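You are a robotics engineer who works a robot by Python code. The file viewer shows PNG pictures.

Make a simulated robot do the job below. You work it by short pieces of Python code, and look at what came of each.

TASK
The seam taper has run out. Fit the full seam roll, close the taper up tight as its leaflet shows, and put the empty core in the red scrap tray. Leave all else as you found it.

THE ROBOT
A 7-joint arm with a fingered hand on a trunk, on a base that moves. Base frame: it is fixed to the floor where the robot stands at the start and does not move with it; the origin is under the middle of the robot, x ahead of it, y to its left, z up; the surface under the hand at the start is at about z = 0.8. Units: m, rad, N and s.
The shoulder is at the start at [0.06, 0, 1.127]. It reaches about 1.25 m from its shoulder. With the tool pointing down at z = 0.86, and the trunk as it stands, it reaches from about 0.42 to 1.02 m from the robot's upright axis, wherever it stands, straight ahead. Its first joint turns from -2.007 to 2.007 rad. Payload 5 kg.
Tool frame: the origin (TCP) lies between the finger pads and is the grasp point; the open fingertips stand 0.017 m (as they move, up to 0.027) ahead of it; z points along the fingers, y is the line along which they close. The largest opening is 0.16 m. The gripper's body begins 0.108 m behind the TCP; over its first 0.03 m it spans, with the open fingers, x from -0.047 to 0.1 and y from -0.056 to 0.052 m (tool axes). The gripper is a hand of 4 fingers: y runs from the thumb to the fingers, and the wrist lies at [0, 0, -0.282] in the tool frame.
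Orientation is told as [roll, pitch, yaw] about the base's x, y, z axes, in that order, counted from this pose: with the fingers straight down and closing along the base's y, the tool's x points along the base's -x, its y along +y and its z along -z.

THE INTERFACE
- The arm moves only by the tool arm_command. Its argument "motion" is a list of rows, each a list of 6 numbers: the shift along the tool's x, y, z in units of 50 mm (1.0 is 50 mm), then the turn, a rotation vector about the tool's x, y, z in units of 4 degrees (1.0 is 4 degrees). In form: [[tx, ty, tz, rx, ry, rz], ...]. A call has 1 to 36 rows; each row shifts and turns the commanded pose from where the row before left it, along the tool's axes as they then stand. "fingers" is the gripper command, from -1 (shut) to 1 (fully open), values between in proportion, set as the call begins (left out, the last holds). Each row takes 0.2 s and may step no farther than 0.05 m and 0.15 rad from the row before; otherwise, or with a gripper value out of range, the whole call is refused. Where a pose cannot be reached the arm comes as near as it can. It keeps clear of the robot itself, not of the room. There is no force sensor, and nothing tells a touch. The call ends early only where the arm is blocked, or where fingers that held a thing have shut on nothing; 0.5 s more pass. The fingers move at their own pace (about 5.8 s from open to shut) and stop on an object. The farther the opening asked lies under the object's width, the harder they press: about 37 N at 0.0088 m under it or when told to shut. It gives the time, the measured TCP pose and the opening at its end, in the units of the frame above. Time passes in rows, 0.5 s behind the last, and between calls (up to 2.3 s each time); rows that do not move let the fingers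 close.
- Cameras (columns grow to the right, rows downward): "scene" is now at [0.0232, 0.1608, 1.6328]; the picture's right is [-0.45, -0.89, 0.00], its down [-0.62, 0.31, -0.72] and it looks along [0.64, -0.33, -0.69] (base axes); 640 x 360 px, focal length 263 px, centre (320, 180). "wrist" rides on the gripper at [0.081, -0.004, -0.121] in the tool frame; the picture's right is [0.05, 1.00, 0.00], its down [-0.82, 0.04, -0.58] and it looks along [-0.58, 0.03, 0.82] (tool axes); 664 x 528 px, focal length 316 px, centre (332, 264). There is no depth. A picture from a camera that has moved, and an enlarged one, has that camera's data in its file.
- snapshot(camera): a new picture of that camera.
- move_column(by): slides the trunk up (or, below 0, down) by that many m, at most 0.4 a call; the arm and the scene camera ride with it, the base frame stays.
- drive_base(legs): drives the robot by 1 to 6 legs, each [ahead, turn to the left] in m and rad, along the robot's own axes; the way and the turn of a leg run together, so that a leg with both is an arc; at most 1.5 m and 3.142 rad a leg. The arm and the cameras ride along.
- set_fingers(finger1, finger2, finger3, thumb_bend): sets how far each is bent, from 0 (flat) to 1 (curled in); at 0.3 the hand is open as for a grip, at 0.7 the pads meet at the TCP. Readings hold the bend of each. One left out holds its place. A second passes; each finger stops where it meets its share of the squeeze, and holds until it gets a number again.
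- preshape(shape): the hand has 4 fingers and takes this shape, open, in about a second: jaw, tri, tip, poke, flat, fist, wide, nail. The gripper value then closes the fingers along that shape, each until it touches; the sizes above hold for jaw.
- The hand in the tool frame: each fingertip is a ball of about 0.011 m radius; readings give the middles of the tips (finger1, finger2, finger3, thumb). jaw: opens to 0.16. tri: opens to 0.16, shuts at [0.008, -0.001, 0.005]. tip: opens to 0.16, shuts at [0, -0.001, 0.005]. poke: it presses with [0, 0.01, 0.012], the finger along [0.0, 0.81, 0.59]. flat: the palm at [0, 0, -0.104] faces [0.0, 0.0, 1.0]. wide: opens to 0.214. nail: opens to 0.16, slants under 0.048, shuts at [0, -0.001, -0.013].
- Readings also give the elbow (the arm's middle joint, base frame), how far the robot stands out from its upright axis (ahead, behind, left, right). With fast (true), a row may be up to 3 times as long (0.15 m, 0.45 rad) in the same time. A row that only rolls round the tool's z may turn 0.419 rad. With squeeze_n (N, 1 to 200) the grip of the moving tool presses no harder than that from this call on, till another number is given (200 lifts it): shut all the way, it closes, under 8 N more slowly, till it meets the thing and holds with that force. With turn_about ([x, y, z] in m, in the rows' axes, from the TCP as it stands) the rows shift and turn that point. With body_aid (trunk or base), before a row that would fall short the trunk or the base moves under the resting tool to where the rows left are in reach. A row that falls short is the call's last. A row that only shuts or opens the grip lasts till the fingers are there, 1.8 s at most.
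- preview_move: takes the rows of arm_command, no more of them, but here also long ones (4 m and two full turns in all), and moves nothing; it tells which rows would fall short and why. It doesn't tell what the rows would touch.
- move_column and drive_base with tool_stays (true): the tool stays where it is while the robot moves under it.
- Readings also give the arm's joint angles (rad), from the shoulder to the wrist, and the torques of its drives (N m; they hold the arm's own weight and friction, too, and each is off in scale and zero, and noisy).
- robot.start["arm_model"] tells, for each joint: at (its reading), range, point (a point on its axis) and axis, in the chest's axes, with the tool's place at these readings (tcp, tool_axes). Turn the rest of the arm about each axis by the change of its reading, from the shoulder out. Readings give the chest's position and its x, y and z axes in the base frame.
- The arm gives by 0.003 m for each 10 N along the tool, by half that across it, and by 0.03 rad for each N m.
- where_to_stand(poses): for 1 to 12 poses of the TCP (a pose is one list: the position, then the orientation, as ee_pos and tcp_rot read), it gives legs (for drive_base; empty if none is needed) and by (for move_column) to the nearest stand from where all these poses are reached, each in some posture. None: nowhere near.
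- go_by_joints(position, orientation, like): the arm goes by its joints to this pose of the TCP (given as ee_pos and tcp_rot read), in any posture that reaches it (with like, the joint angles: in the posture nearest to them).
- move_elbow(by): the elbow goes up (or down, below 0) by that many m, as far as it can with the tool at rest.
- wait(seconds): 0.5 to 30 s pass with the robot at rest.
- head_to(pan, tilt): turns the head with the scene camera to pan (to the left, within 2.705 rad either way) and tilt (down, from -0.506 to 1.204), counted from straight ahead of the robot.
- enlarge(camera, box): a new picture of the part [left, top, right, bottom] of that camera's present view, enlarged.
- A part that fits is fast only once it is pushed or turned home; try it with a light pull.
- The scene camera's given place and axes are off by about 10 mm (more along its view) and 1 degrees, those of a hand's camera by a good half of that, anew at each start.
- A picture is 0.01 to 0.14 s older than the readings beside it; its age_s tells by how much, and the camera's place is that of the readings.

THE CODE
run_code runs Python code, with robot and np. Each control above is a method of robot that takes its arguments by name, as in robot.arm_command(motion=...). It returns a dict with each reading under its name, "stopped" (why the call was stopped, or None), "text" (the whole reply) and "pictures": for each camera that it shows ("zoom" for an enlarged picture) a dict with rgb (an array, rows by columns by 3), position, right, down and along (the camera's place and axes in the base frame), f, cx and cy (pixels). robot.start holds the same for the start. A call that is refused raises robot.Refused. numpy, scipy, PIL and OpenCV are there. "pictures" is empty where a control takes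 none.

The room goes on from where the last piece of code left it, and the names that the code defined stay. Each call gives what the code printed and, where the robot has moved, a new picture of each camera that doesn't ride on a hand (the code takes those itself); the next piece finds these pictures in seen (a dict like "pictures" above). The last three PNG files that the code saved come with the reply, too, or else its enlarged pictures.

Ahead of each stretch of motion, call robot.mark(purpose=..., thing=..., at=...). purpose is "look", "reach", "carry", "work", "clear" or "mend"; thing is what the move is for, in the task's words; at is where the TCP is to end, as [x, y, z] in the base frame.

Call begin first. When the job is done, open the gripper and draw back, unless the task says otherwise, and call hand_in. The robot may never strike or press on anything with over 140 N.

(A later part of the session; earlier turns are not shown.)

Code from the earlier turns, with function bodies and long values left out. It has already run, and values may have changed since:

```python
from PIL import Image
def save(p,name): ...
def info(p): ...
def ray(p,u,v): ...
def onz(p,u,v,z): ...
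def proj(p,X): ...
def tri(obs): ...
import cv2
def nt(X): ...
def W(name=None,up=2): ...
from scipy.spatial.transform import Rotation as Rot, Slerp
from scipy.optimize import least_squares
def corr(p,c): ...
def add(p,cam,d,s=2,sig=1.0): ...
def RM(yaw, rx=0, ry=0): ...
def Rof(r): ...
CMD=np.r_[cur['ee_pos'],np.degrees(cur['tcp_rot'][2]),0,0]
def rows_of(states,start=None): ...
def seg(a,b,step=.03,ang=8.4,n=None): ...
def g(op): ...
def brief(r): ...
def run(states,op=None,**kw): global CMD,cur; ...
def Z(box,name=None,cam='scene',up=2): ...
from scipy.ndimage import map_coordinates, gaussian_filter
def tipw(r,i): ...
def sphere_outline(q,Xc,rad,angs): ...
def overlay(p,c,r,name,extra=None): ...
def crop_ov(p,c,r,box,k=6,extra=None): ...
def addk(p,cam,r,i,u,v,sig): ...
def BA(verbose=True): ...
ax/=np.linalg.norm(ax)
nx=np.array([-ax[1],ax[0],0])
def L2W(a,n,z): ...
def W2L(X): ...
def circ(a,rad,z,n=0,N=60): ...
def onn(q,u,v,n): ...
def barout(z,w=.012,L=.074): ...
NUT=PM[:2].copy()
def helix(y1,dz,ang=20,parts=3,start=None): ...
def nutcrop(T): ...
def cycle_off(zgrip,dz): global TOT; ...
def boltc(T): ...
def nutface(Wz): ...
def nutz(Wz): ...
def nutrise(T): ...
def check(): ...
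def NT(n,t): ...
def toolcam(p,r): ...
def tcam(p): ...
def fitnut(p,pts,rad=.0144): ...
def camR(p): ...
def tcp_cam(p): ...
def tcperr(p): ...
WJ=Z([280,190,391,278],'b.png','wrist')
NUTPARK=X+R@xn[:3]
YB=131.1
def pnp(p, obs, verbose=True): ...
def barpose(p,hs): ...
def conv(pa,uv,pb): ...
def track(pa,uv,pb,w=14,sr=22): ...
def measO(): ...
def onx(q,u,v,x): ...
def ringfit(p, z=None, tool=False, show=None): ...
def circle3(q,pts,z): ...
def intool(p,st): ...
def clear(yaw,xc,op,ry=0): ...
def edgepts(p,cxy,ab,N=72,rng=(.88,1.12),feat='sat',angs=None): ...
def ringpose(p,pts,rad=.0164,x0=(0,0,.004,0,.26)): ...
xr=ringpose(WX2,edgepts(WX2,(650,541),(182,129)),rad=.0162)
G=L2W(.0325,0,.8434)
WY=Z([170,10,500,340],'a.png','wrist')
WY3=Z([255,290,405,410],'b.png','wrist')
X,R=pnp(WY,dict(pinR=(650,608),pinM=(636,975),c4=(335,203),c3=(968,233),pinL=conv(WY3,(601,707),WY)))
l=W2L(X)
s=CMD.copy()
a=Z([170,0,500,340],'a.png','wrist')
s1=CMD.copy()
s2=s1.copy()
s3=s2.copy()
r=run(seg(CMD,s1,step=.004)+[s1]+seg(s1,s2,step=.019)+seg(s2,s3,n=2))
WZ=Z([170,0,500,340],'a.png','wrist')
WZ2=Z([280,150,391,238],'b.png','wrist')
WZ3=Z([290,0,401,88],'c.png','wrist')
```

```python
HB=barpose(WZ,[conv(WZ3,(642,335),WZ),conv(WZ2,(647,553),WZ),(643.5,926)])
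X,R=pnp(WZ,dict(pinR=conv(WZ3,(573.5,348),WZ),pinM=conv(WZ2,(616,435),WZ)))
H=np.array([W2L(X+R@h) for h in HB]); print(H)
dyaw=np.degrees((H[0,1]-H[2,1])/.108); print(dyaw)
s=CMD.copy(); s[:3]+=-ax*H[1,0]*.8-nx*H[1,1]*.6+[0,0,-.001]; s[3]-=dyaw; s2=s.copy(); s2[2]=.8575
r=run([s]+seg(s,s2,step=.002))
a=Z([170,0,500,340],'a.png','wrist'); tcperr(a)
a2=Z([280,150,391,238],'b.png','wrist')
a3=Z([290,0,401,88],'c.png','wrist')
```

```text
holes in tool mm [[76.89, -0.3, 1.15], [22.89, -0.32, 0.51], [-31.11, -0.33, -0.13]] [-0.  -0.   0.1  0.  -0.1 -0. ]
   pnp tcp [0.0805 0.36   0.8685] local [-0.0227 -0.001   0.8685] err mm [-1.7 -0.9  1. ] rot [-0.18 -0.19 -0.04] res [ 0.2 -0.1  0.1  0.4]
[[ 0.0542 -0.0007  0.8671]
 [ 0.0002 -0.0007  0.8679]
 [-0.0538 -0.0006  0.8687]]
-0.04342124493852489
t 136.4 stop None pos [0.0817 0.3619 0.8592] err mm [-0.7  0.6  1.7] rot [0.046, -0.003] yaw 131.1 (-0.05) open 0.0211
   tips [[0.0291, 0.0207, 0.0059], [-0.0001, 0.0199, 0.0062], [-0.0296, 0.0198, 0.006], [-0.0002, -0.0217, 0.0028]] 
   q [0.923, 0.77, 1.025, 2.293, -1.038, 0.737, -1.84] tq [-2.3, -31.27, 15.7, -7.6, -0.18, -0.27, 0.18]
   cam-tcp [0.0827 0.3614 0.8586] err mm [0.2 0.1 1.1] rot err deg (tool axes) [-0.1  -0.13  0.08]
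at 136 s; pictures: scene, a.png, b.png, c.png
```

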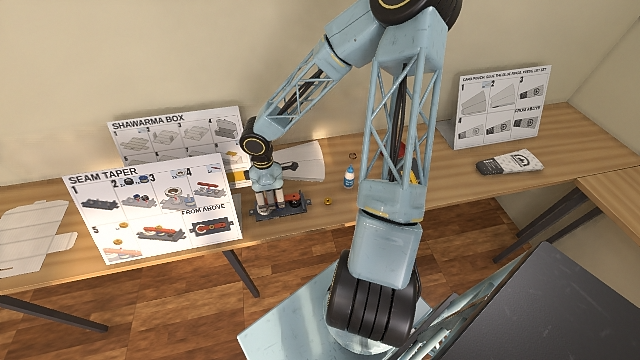

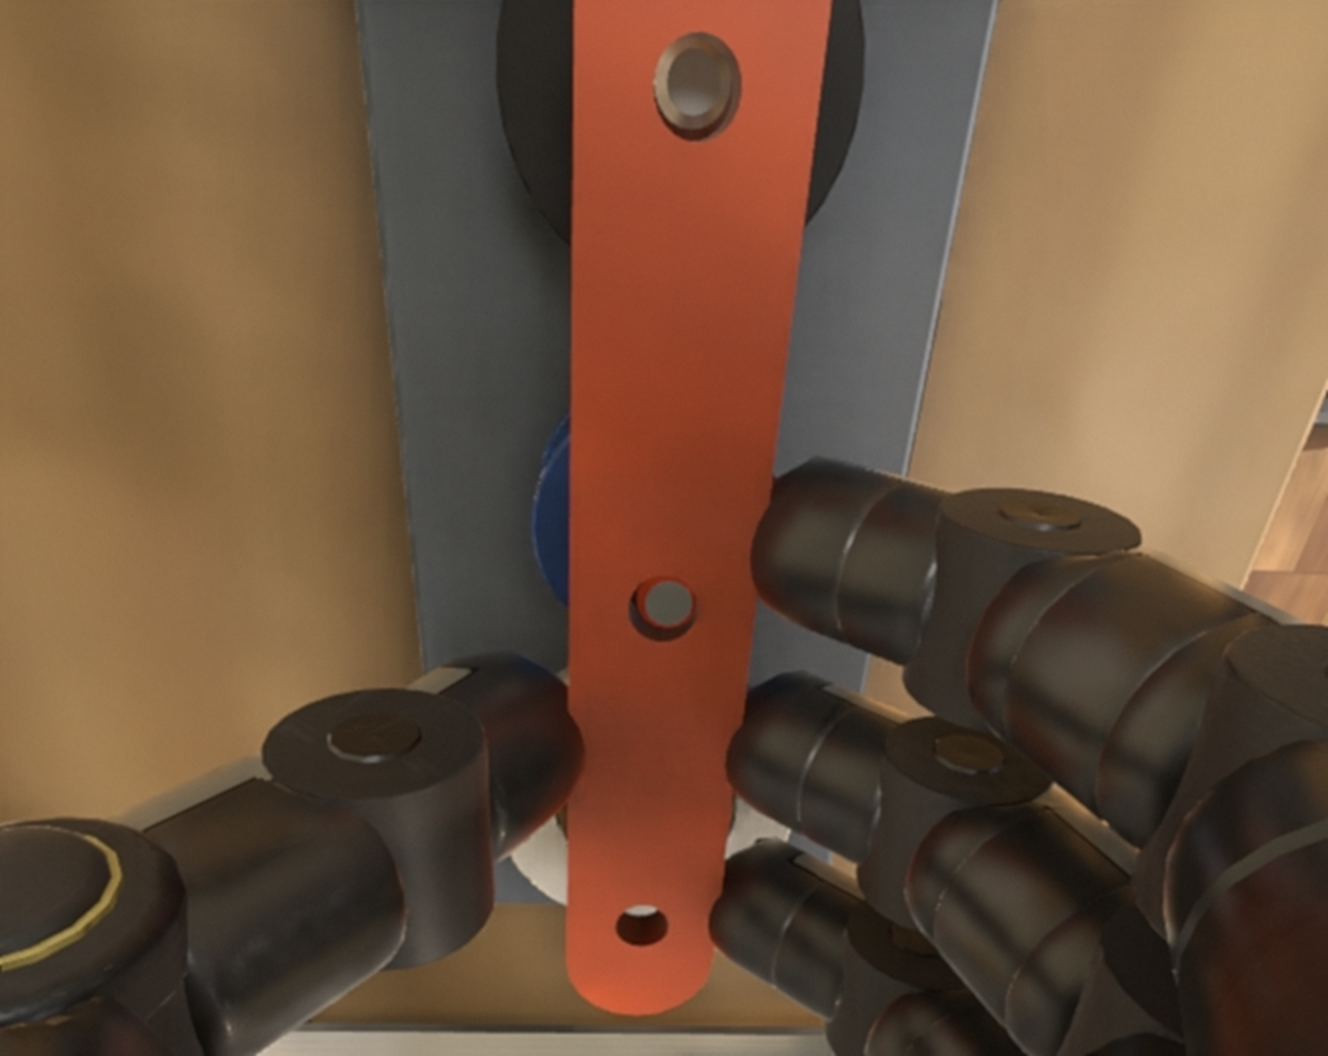

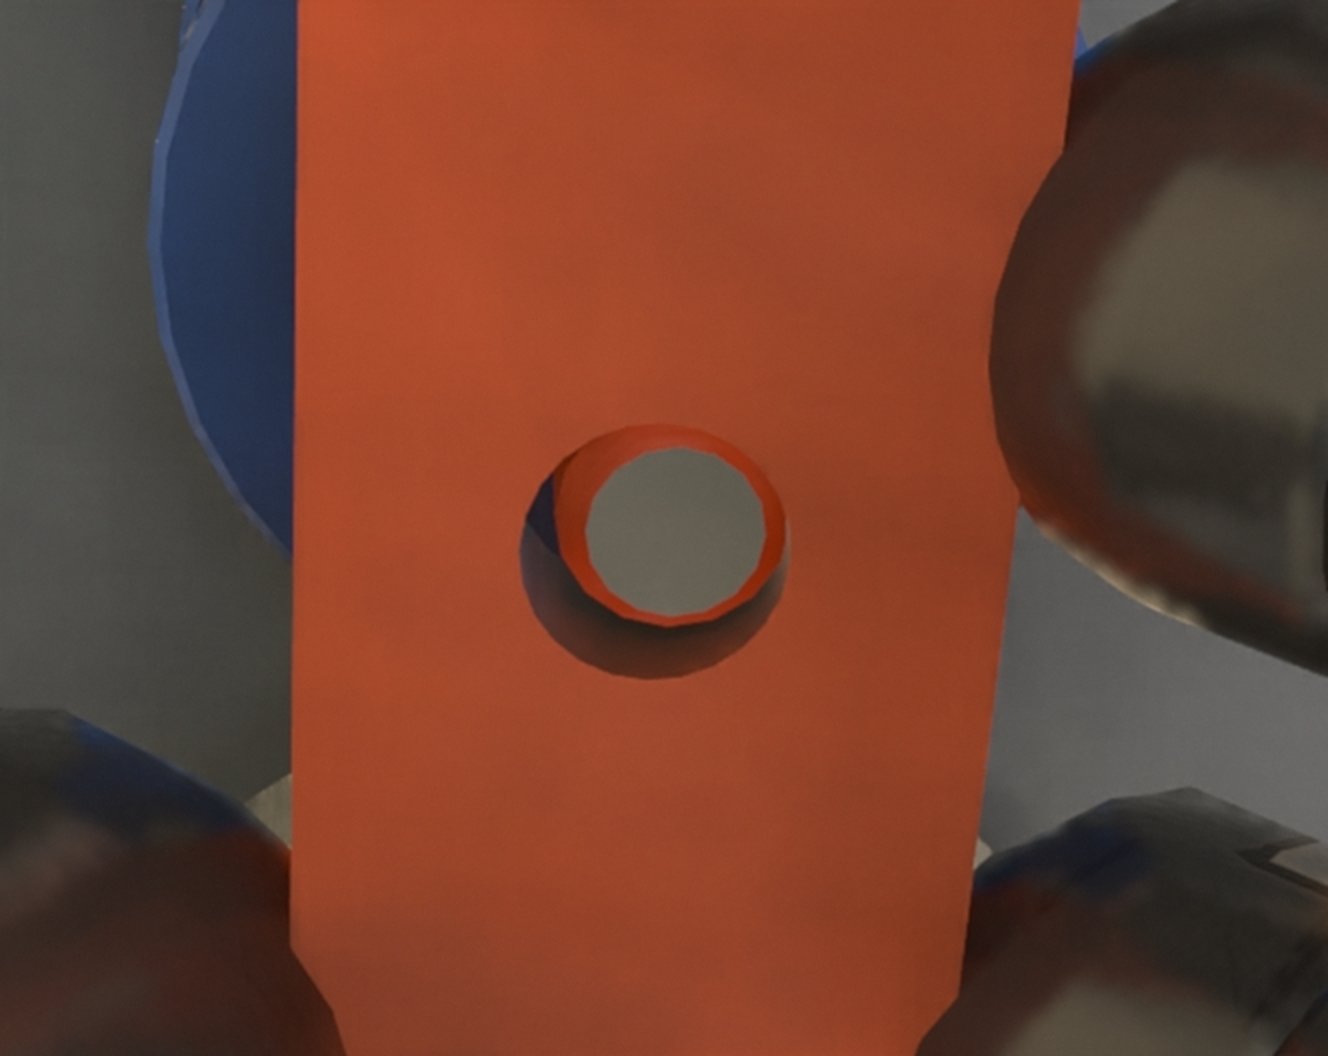

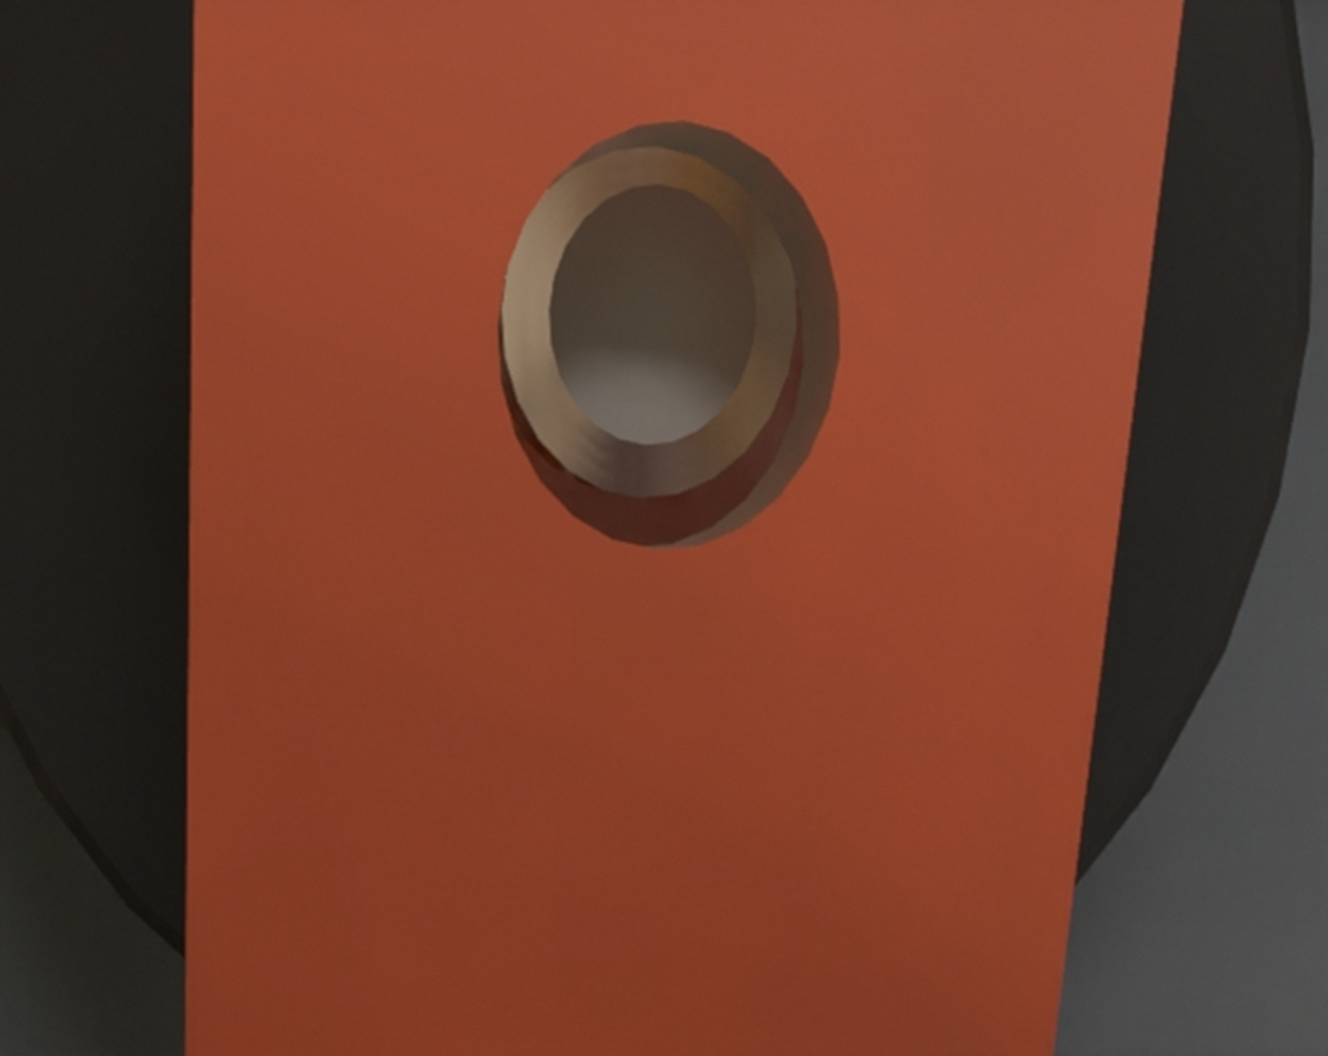

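```python
HB=barpose(a,[conv(a3,(669,334),a),conv(a2,(655,551),a),(642,926)])
X,R=pnp(a,dict(pinR=conv(a3,(653,314),a),pinM=conv(a2,(676,532),a)))
H=np.array([W2L(X+R@h) for h in HB]); print(H)
s=CMD.copy(); s[:3]+=-ax*H[1,0]-nx*(H[1,1]+.0002)+[0,0,-.001]; s2=s.copy(); s2[2]=.8495
r=run([s]+seg(s,s2,step=.002))
b=Z([170,0,500,340],'a.png','wrist'); X=tcperr(b)
e=track(a,(641,1005),b,w=14,sr=8); print(e)
if abs(X[2]-CMD[2])<.0025 and abs(e[1]-1005)<6:
    s=CMD.copy(); s[2]=.842
    r=run(seg(CMD,s,step=.0025))
    b=Z([170,0,500,340],'b.png','wrist'); X=tcperr(b)
TO=Z([228,166,334,226],'c.png')
```

```text
holes in tool mm [[76.94, 0.39, 1.35], [22.95, -0.08, 0.57], [-31.04, -0.55, -0.22]] [-0. -0.  0.  0. -0. -0.]
   pnp tcp [0.0813 0.3616 0.8587] local [-0.0234  0.0007  0.8587] err mm [-1.1  0.3  1.2] rot [-0.1  -0.13  0.08] res [-0.   0.1  0.2  0. ]
[[ 0.0536  0.0002  0.8572]
 [-0.0004  0.0008  0.8581]
 [-0.0544  0.0013  0.859 ]]
t 137.6 stop None pos [0.0809 0.3612 0.8494] err mm [-1.1  0.8 -0.1] rot [0.046, -0.003] yaw 131.1 (-0.05) open 0.0211
   tips [[0.0291, 0.0207, 0.0059], [-0.0001, 0.0199, 0.0062], [-0.0296, 0.0198, 0.006], [-0.0002, -0.0217, 0.0028]] 
   q [0.911, 0.778, 1.005, 2.297, -1.058, 0.723, -1.826] tq [-2.49, -29.57, 15.91, -6.91, -0.21, -0.26, 0.24]
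   cam-tcp [0.0829 0.3618 0.8514] err mm [0.9 1.4 1.9] rot err deg (tool axes) [-0.11 -0.23 -0.05]
(643.0, 1004.0)
t 138.7 stop None pos [0.0821 0.3601 0.8442] err mm [ 0.1 -0.3  2.2] rot [0.048, 0.0] yaw 131.1 (-0.05) open 0.0212
   tips [[0.0291, 0.0207, 0.0059], [-0.0001, 0.0199, 0.0062], [-0.0296, 0.0198, 0.006], [-0.0002, -0.0217, 0.0028]] 
   q [0.897, 0.787, 0.99, 2.293, -1.07, 0.719, -1.817] tq [-2.04, -31.24, 13.99, -6.35, -0.66, -0.4, 0.11]
   cam-tcp [0.0824 0.3621 0.8439] err mm [0.4 1.8 1.9] rot err deg (tool axes) [-0.16 -0.13  0.19]
at 139 s; pictures: scene, a.png, b.png, c.png
```

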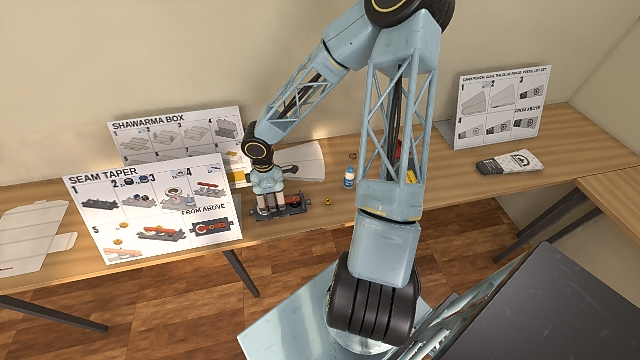

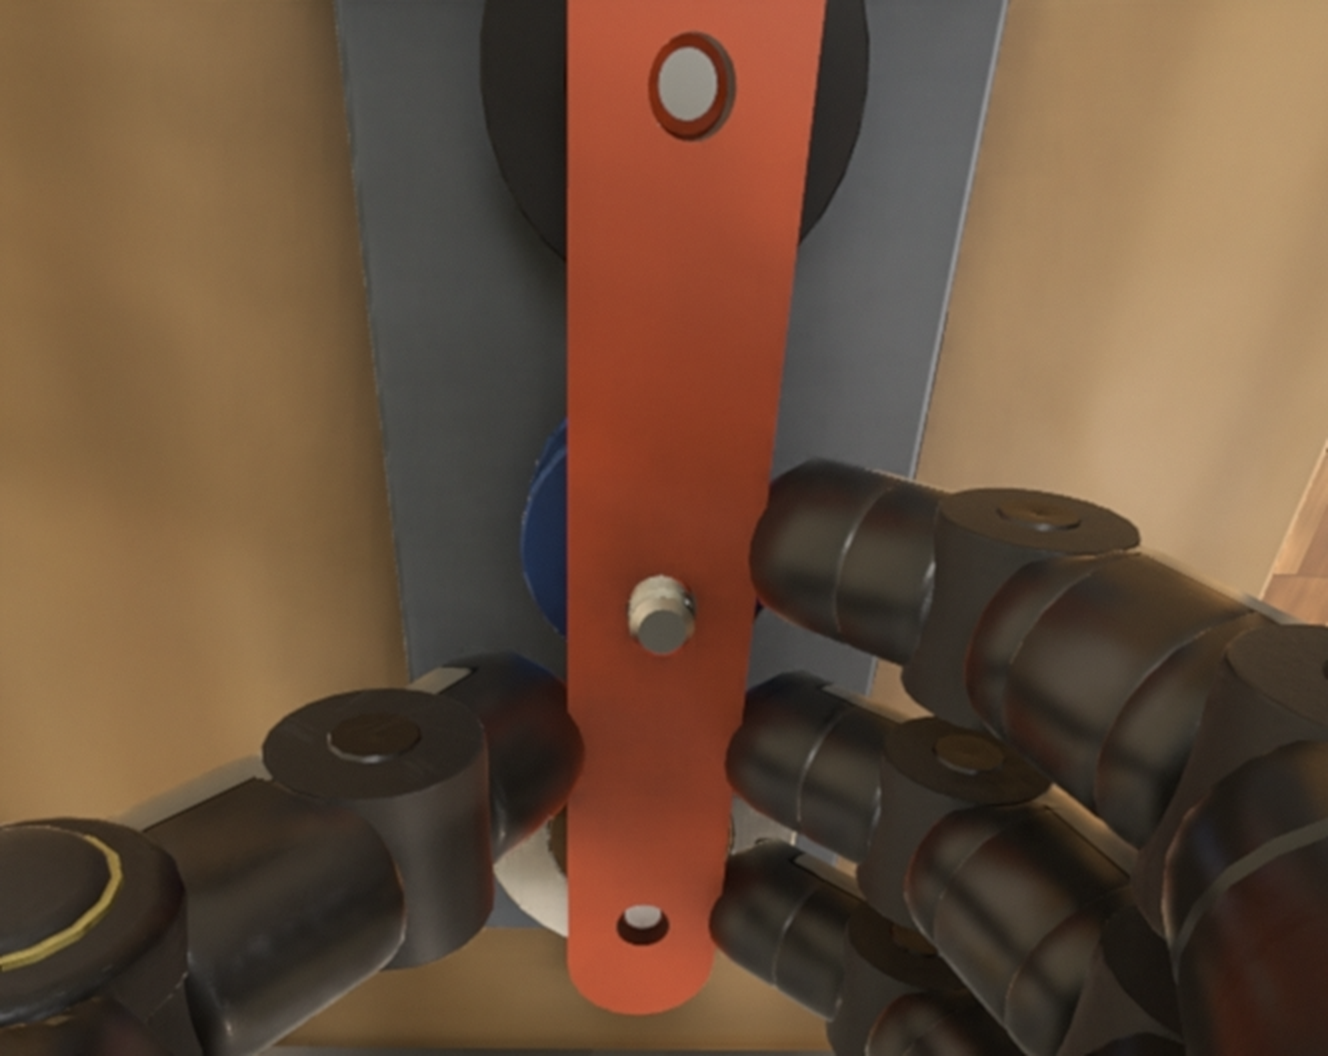

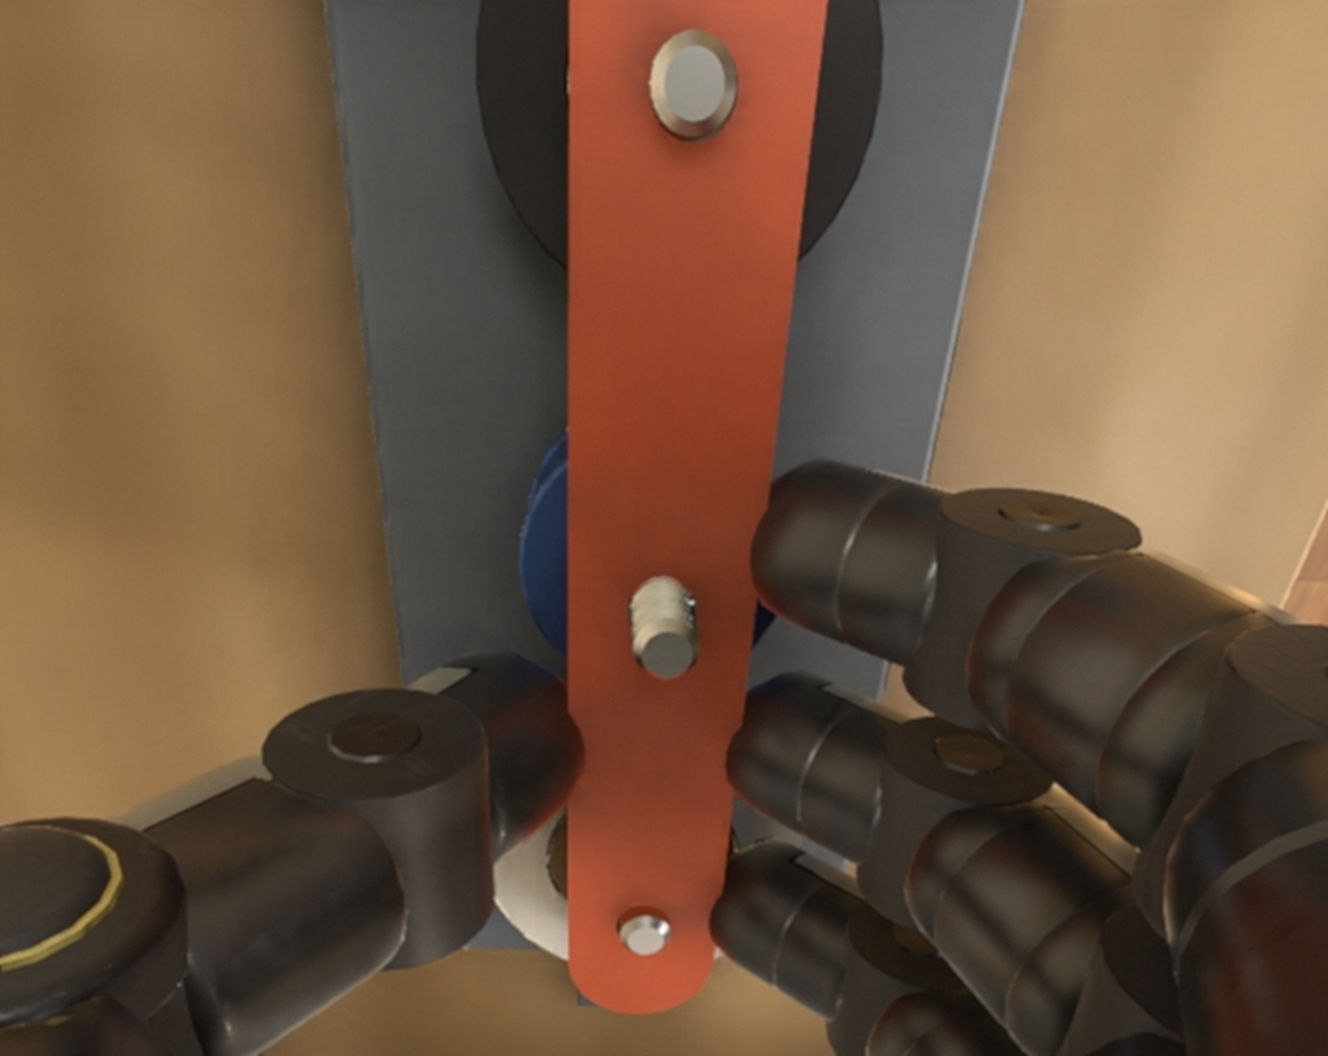

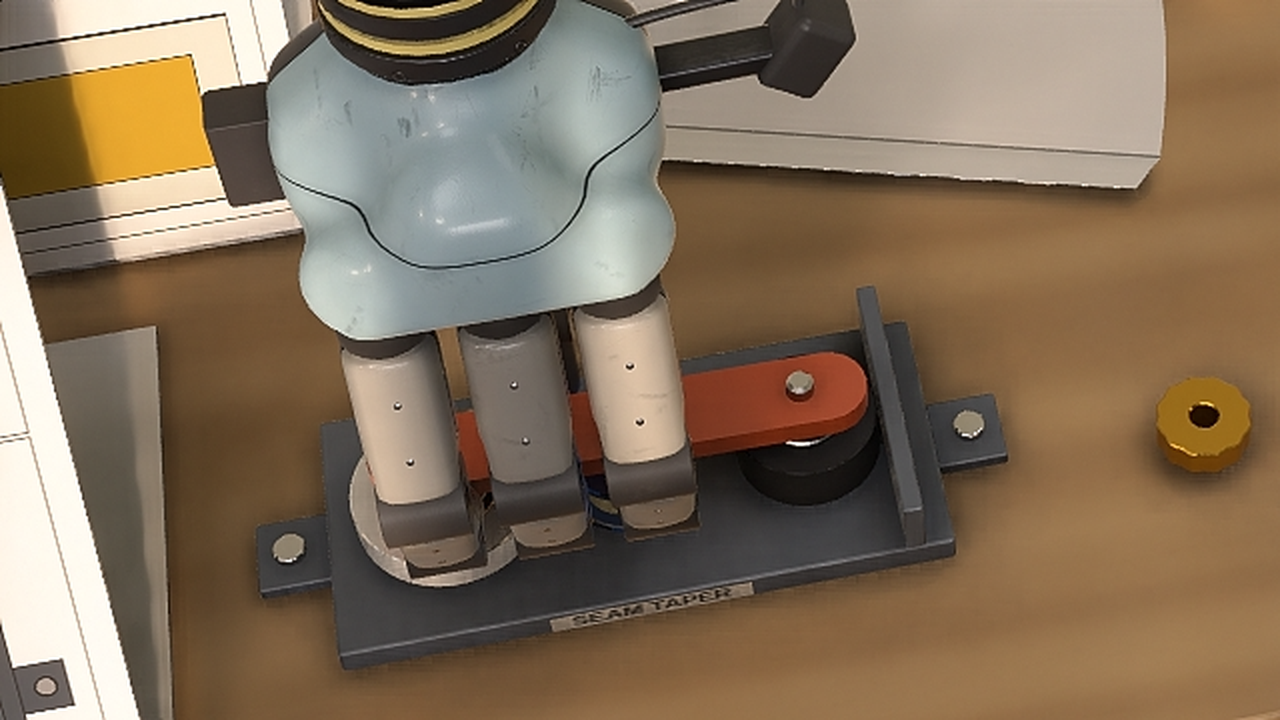

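```python
robot.mark(purpose='clear',thing='orange bar of the seam taper',at=[*CMD[:2],0.87])
s=CMD.copy(); s[2]=.8445
r=run([s,s,s],op=0.044)
NP2=NUTPARK[:2]
robot.mark(purpose='reach',thing='thumb nut of the seam taper',at=[*NP2,0.819])
s1=np.r_[L2W(-.015,0,.868),YB,-1.5,0]; s2=np.r_[L2W(.03,0,.885),136,0,0]; s3=np.r_[NT(.286,-.06),.88,160,0,0]; s4=np.r_[NP2,.845,170,0,0]; s5=np.r_[NP2,.836,170,0,0]
st=seg(CMD,s1,n=2)+seg(s1,s2,step=.045)+seg(s2,s3,step=.04)+seg(s3,s4,step=.03)+[s5]
r=run(st)
a=Z([280,160,391,248],'a.png','wrist'); tcperr(a)
TO=Z([240,166,346,226],'c.png')
```

```text
t 139.8 stop None pos [0.0831 0.3604 0.8456] err mm [1.1 0.  1.1] rot [0.045, -0.003] yaw 131.1 (-0.05) open 0.0385
   tips [[0.0298, 0.03, 0.0059], [-0.0007, 0.03, 0.0072], [-0.0302, 0.0292, 0.0067], [-0.0005, -0.0319, 0.004]] 
   q [0.901, 0.784, 0.993, 2.295, -1.068, 0.717, -1.819] tq [-2.84, -30.85, 15.42, -5.95, -0.17, -0.06, 0.1]
t 142.3 stop None pos [0.1976 0.1999 0.8361] err mm [-0.7 -0.9  0.1] rot [-0.003, 0.0] yaw 170.0 (-0.18) open 0.0438
   tips [[0.0299, 0.0329, 0.0054], [-0.0005, 0.0318, 0.0077], [-0.0296, 0.0318, 0.0057], [-0.0001, -0.0334, 0.005]] 
   q [1.428, 0.812, 1.075, 2.436, -1.295, 0.723, -2.707] tq [-1.19, -28.58, 14.26, -4.65, -0.21, -0.2, 0.16]
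   cam-tcp [0.1974 0.1995 0.8363] err mm [-0.9 -1.3  0.3] rot err deg (tool axes) [0.3  0.05 0.18]
at 142 s; pictures: scene, a.png, c.png
```

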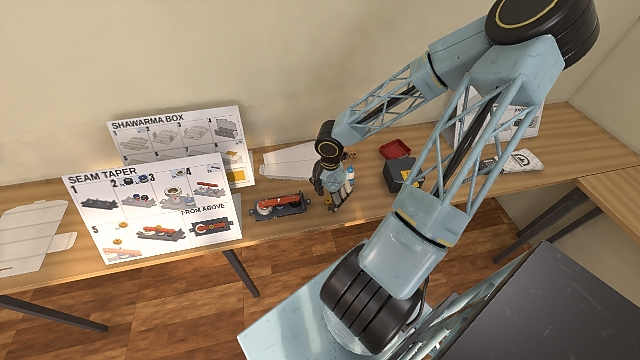

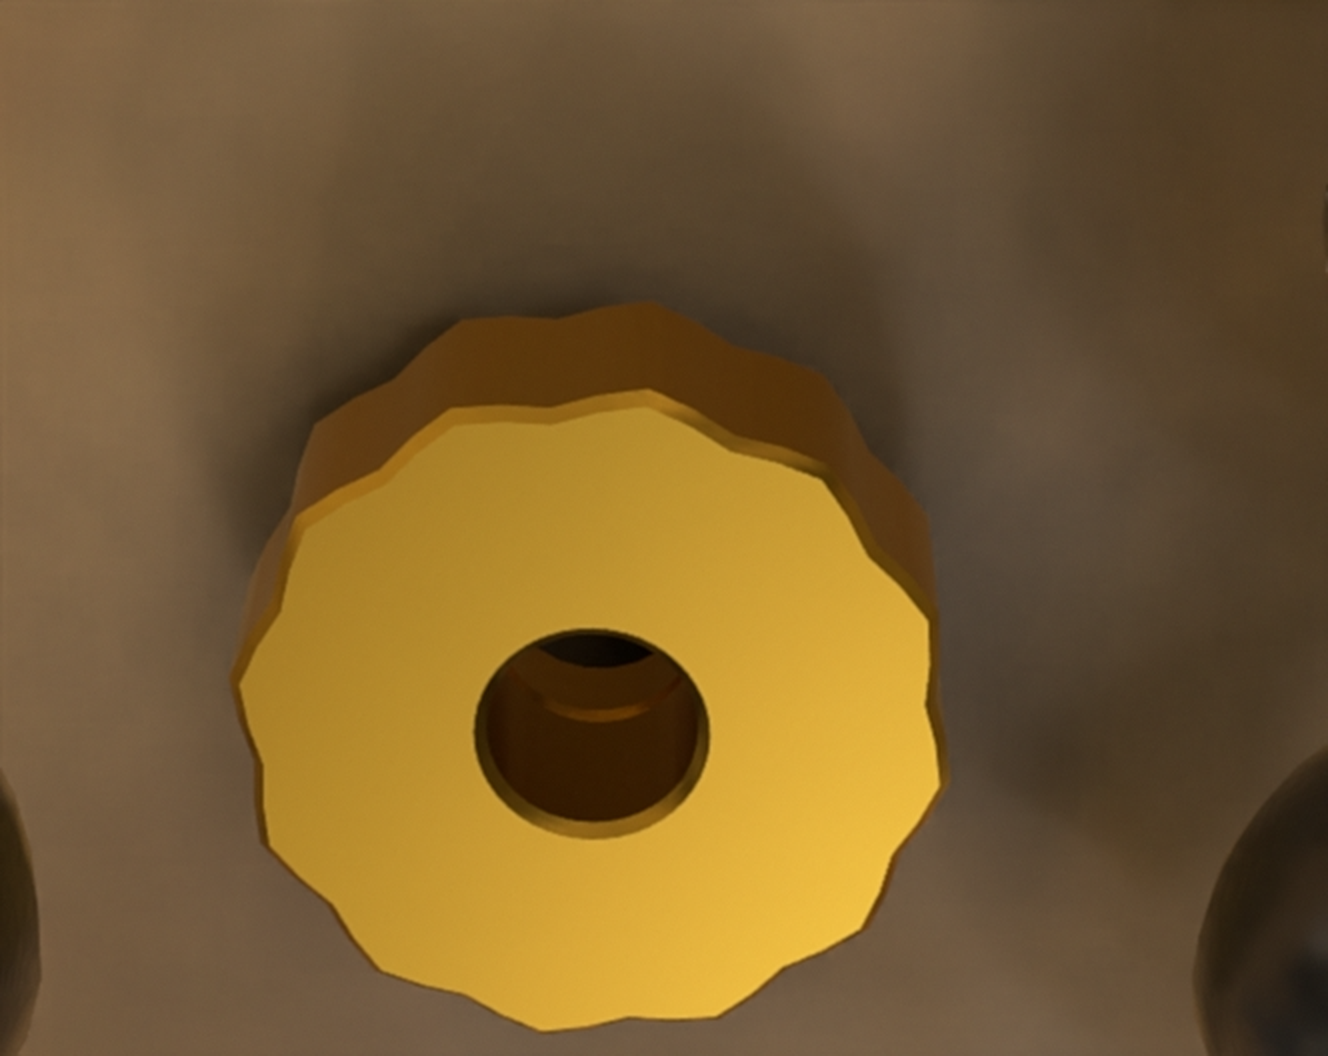

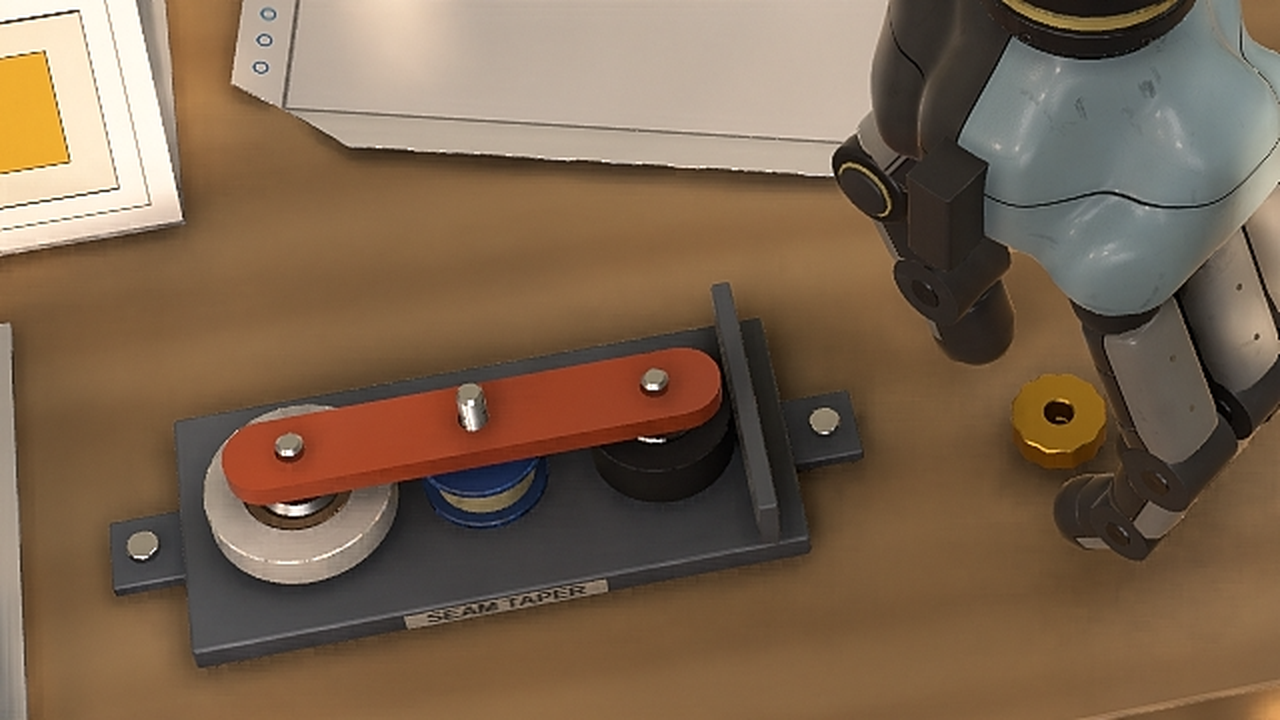

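```python
VN={-1:(455,424),0:(646,407),1:(822,479),2:(928,619),3:(940,783),4:(861,929),5:(716,1016),6:(542,1030),7:(380,969),8:(268,843),9:(240,683),10:(303,528)}
xn=fitnut(a,VN,rad=.0146)
X,R=tcp_cam(a); d=(R@(xn[:3]-[0,-.0003,0]))[:2]; print(d,X+R@xn[:3])
s=CMD.copy(); s[:2]+=d*.8; s[2]=.827; s[3]=177; s2=s.copy(); s2[2]=.8195; s2[3]=179
r=run(seg(CMD,s,n=2)+seg(s,s2,n=2),op=0.038)
a=Z([280,190,391,278],'a.png','wrist'); tcperr(a)
def autonut(p,x0,rad=.0146,name=None):
    # fit the 24-gon top face and the bore's edge to the bright face outline
    im=p['rgb'].astype(float); q=tcam(p)
    def model(x):
        Rn=Rot.from_rotvec([x[3],x[4],0]).as_matrix(); P=[];N=[]
        for i in range(24):
            t0,t1=x[5]+i*np.pi/12,x[5]+(i+1)*np.pi/12; r0,r1=(rad,rad*VR) if i%2==0 else (rad*VR,rad)
            A_,B_=np.array([r0*np.cos(t0),r0*np.sin(t0),0]),np.array([r1*np.cos(t1),r1*np.sin(t1),0])
            for k in(.3,.7): P.append(A_*(1-k)+B_*k); N.append(1)
        for t in np.arange(16)*np.pi/8: P.append([HR*np.cos(t),HR*np.sin(t),0]); N.append(-1)
        P=np.array(P); return proj(q,x[:3]+P@Rn.T),proj(q,x[:3]+1.02*P@Rn.T),np.array(N),P
    f=gaussian_filter(im[...,0]+im[...,1]-im[...,2],.8); x=np.array(x0,float)
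    for sr in(22,8,4,3):
        u,u2,sg,P=model(x); nr=u2-u; nr/=np.linalg.norm(nr,axis=1)[:,None]; k=np.linspace(-sr,sr,int(sr*8)+1); tg=[]
        for ui,ni,si in zip(u,nr,sg):
            pp=ui+k[:,None]*ni*si; gr=np.gradient(map_coordinates(f,[pp[:,1]-.5,pp[:,0]-.5],order=1)); j=np.argmax(gr<.45*gr.min())
            while j+1<len(gr) and gr[j+1]<=gr[j]: j+=1
            tg.append(pp[j])
        tg=np.array(tg); ok=(sg<0)|(np.abs(P[:,0])>.005)
        s=least_squares(lambda x:((model(x)[0]-tg)*nr).sum(1)[ok],x,x_scale=[.001]*3+[.05]*3,loss='soft_l1',f_scale=.5); x=s.x
    print('nut top mm',np.round(x[:3]*1e3,2),'tilt,spin',np.round(np.degrees(x[3:]),2),'mad',round(np.median(np.abs(s.fun)),2))
    if name:
        o=cv2.resize(p['rgb'],None,fx=2,fy=2,interpolation=cv2.INTER_CUBIC)
        for ui in model(x)[0]: cv2.circle(o,tuple(np.round(ui*2).astype(int).tolist()),2,(0,0,255),-1)
        Image.fromarray(o).save(name)
    return x
xj=fitnut(WJ,{-1:(489,310),0:(701,290),1:(893,366),2:(1009,515),3:(1019,690),4:(933,838),5:(773,930),6:(582,946),7:(406,883),8:(283,752),9:(251,582),10:(321,420)},rad=.0146)
rr_=lambda pts:np.mean([np.linalg.norm(onz(tcam(WJ),u/2,v/2,xj[2])[:2]-xj[:2]) for u,v in pts])
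VR=rr_([(594,308),(792,336),(677,932),(498,907),(1006,603),(276,667)])/.0146; HR=rr_([(509,633),(768,633),(638,524),(638,745)]); print(VR,HR)
autonut(WJ,xj); xn=autonut(a,[0,0,.003,0,0,np.radians(14.7)],name='b.png')
```

```text
top centre mm [ 0.8019 -1.5607 20.6502] tilt x,y, spin deg [-0.4423  0.1947  5.8834] rms 0.43997179550062043
[0.001  0.0012] [0.1985 0.201  0.8156]
t 143.4 stop None pos [0.1999 0.201  0.8202] err mm [ 0.8 -0.7  0.7] rot [-0.005, 0.0] yaw 179.0 (-0.01) open 0.0389
   tips [[0.0302, 0.029, 0.0067], [0.0002, 0.0301, 0.0074], [-0.0301, 0.0303, 0.006], [-0.0003, -0.0302, 0.0043]] 
   q [1.41, 0.86, 1.051, 2.428, -1.36, 0.737, -2.82] tq [-1.34, -30.09, 15.4, -4.45, -0.18, 0.0, 0.0]
   cam-tcp [0.1998 0.2013 0.8194] err mm [ 0.6 -0.4 -0.1] rot err deg (tool axes) [ 0.06 -0.05  0.07]
top centre mm [-0.4626  0.5419  2.5502] tilt x,y, spin deg [-0.4032  0.03    5.7121] rms 0.4482015406983794
0.94197190313151 0.0048605048153517825
nut top mm [0.   0.53 1.76] tilt,spin [-0.29  0.24  6.09] mad 0.24
nut top mm [-0.61  0.01  3.66] tilt,spin [ 0.06  0.69 13.65] mad 0.38
at 143 s; pictures: scene, a.png, b.png
```

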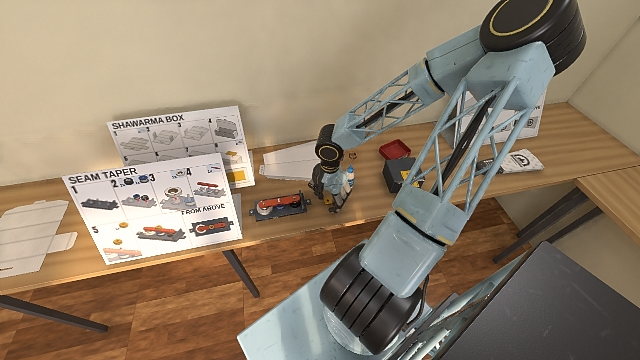

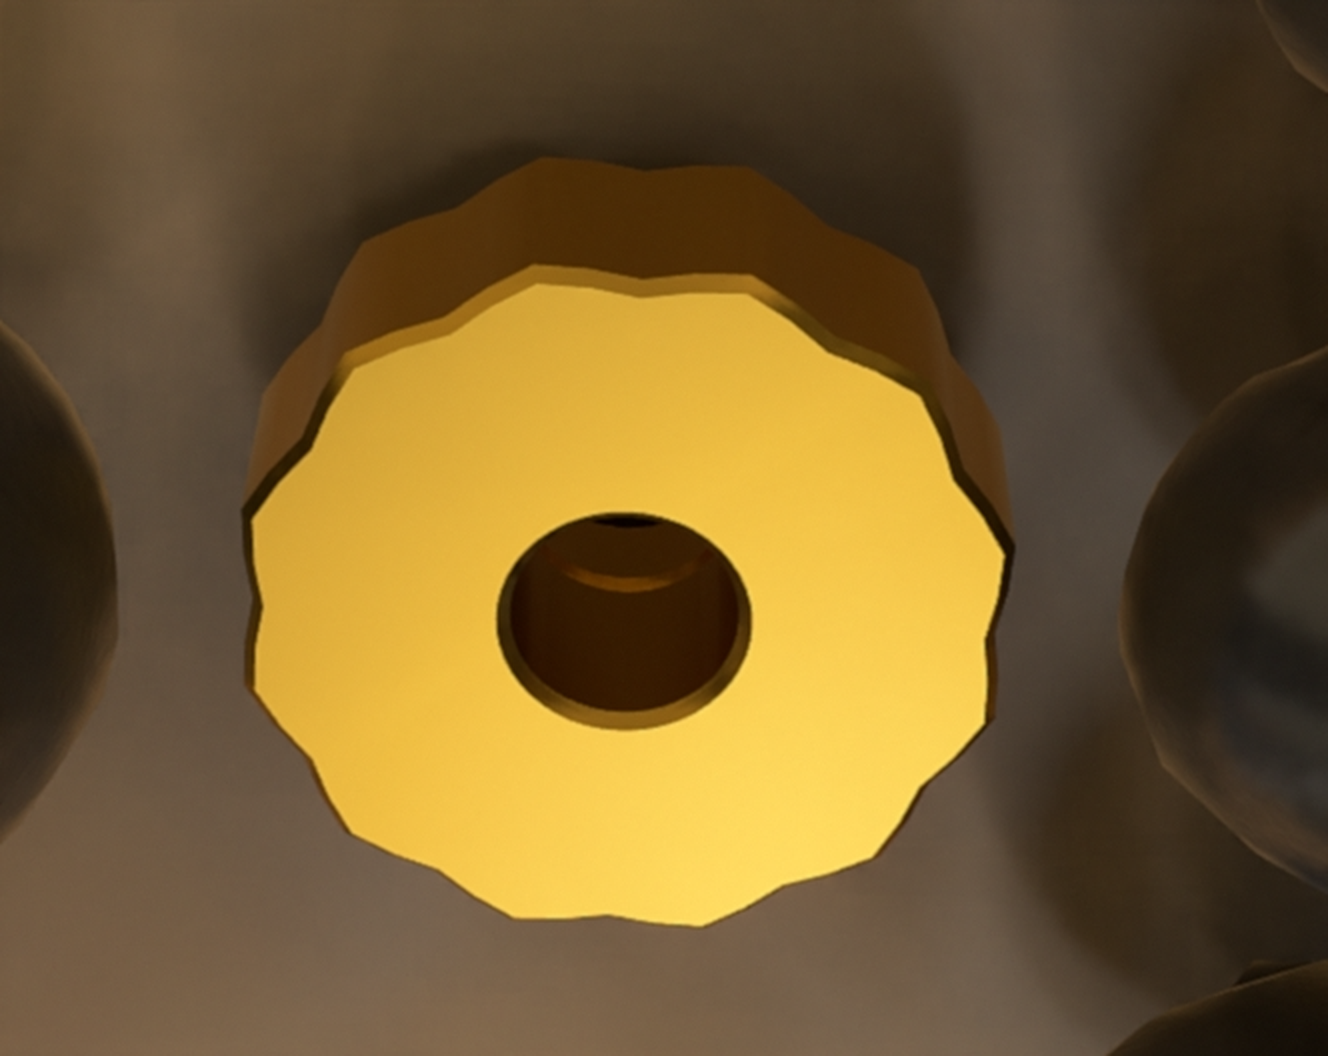

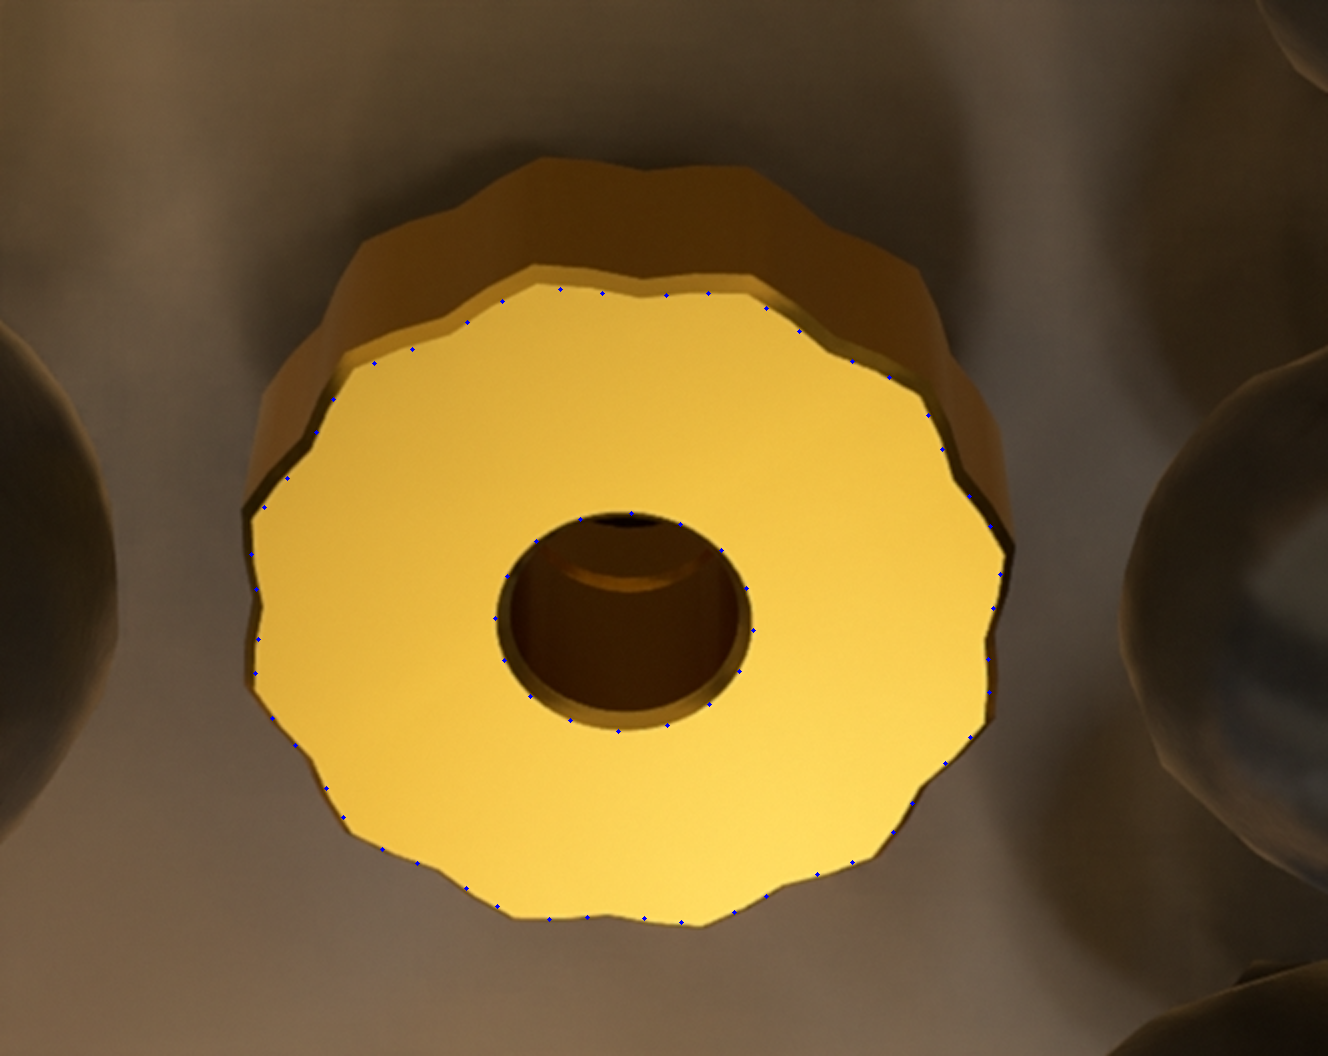

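```python
robot.mark(purpose='carry',thing='thumb nut of the seam taper',at=[*NUT,0.866])
s=CMD.copy(); s[2]-=.0007
r=run([s,s,s],op=0.022,squeeze_n=18)
s1=CMD.copy(); s1[2]=.832
r=run(seg(CMD,s1,n=2))
a=Z([280,190,391,278],None,'wrist'); xn2=autonut(a,xn)
assert np.linalg.norm(xn2[:3]-xn[:3])<.004
s2=np.r_[NT(.284,-.035),.88,180,0,0]; s3=np.r_[L2W(.02,0,.893),189,0,0]; s4=np.r_[NUT,.886,191,0,0]; s5=np.r_[NUT,.879,191,0,0]
r=run(seg(CMD,s2,step=.025)+seg(s2,s3,step=.036)+[s4]+seg(s4,s5,n=2))
WN1=Z([280,190,391,278],None,'wrist'); xn=autonut(WN1,xn2,name='a.png'); tcperr(WN1)
WN2=Z([150,10,550,328],'b.png','wrist')
TN=Z([228,166,334,226],'c.png')
```

```text
t 145.3 stop None pos [0.1984 0.2012 0.8218] err mm [-0.7 -0.5  3. ] rot [-0.005, 0.0] yaw 179.0 (-0.01) open 0.022
   tips [[0.0291, 0.0164, 0.0041], [0.0002, 0.0243, 0.0073], [-0.0299, 0.0162, 0.0037], [-0.0005, -0.0217, 0.0032]] 
   q [1.412, 0.859, 1.052, 2.431, -1.36, 0.735, -2.819] tq [-1.83, -28.69, 14.42, -3.09, -0.15, -0.03, 0.05]
t 146.2 stop None pos [0.1987 0.2019 0.8344] err mm [-0.4  0.2  2.4] rot [-0.005, 0.0] yaw 179.0 (-0.01) open 0.0217
   tips [[0.03, 0.0177, 0.0053], [-0.0003, 0.0224, 0.007], [-0.0297, 0.0174, 0.0062], [0.0001, -0.0236, 0.0043]] 
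   q [1.429, 0.838, 1.08, 2.431, -1.316, 0.742, -2.848] tq [-1.48, -29.17, 14.41, -4.34, -0.17, 0.0, -0.01]
nut top mm [0.1  0.08 4.93] tilt,spin [ 0.21  0.57 13.35] mad 0.34
t 148.7 stop None pos [0.0955 0.3432 0.8795] err mm [-0.7 -0.4  0.5] rot [0.002, -0.002] yaw 191.0 (0.09) open 0.022
   tips [[0.0301, 0.0208, 0.0054], [0.0004, 0.0222, 0.0075], [-0.0295, 0.0205, 0.0055], [0.0, -0.0252, 0.0051]] 
   q [1.089, 0.829, 1.204, 2.34, -1.159, 0.85, -2.812] tq [-1.46, -29.18, 16.23, -7.42, -0.09, -0.03, 0.22]
nut top mm [ 0.1  -0.85  5.63] tilt,spin [-1.7   0.53 14.28] mad 0.54
   cam-tcp [0.0958 0.3435 0.8805] err mm [-0.4 -0.1  1.5] rot err deg (tool axes) [-0.01 -0.03 -0.1 ]
at 149 s; pictures: scene, a.png, b.png, c.png
```

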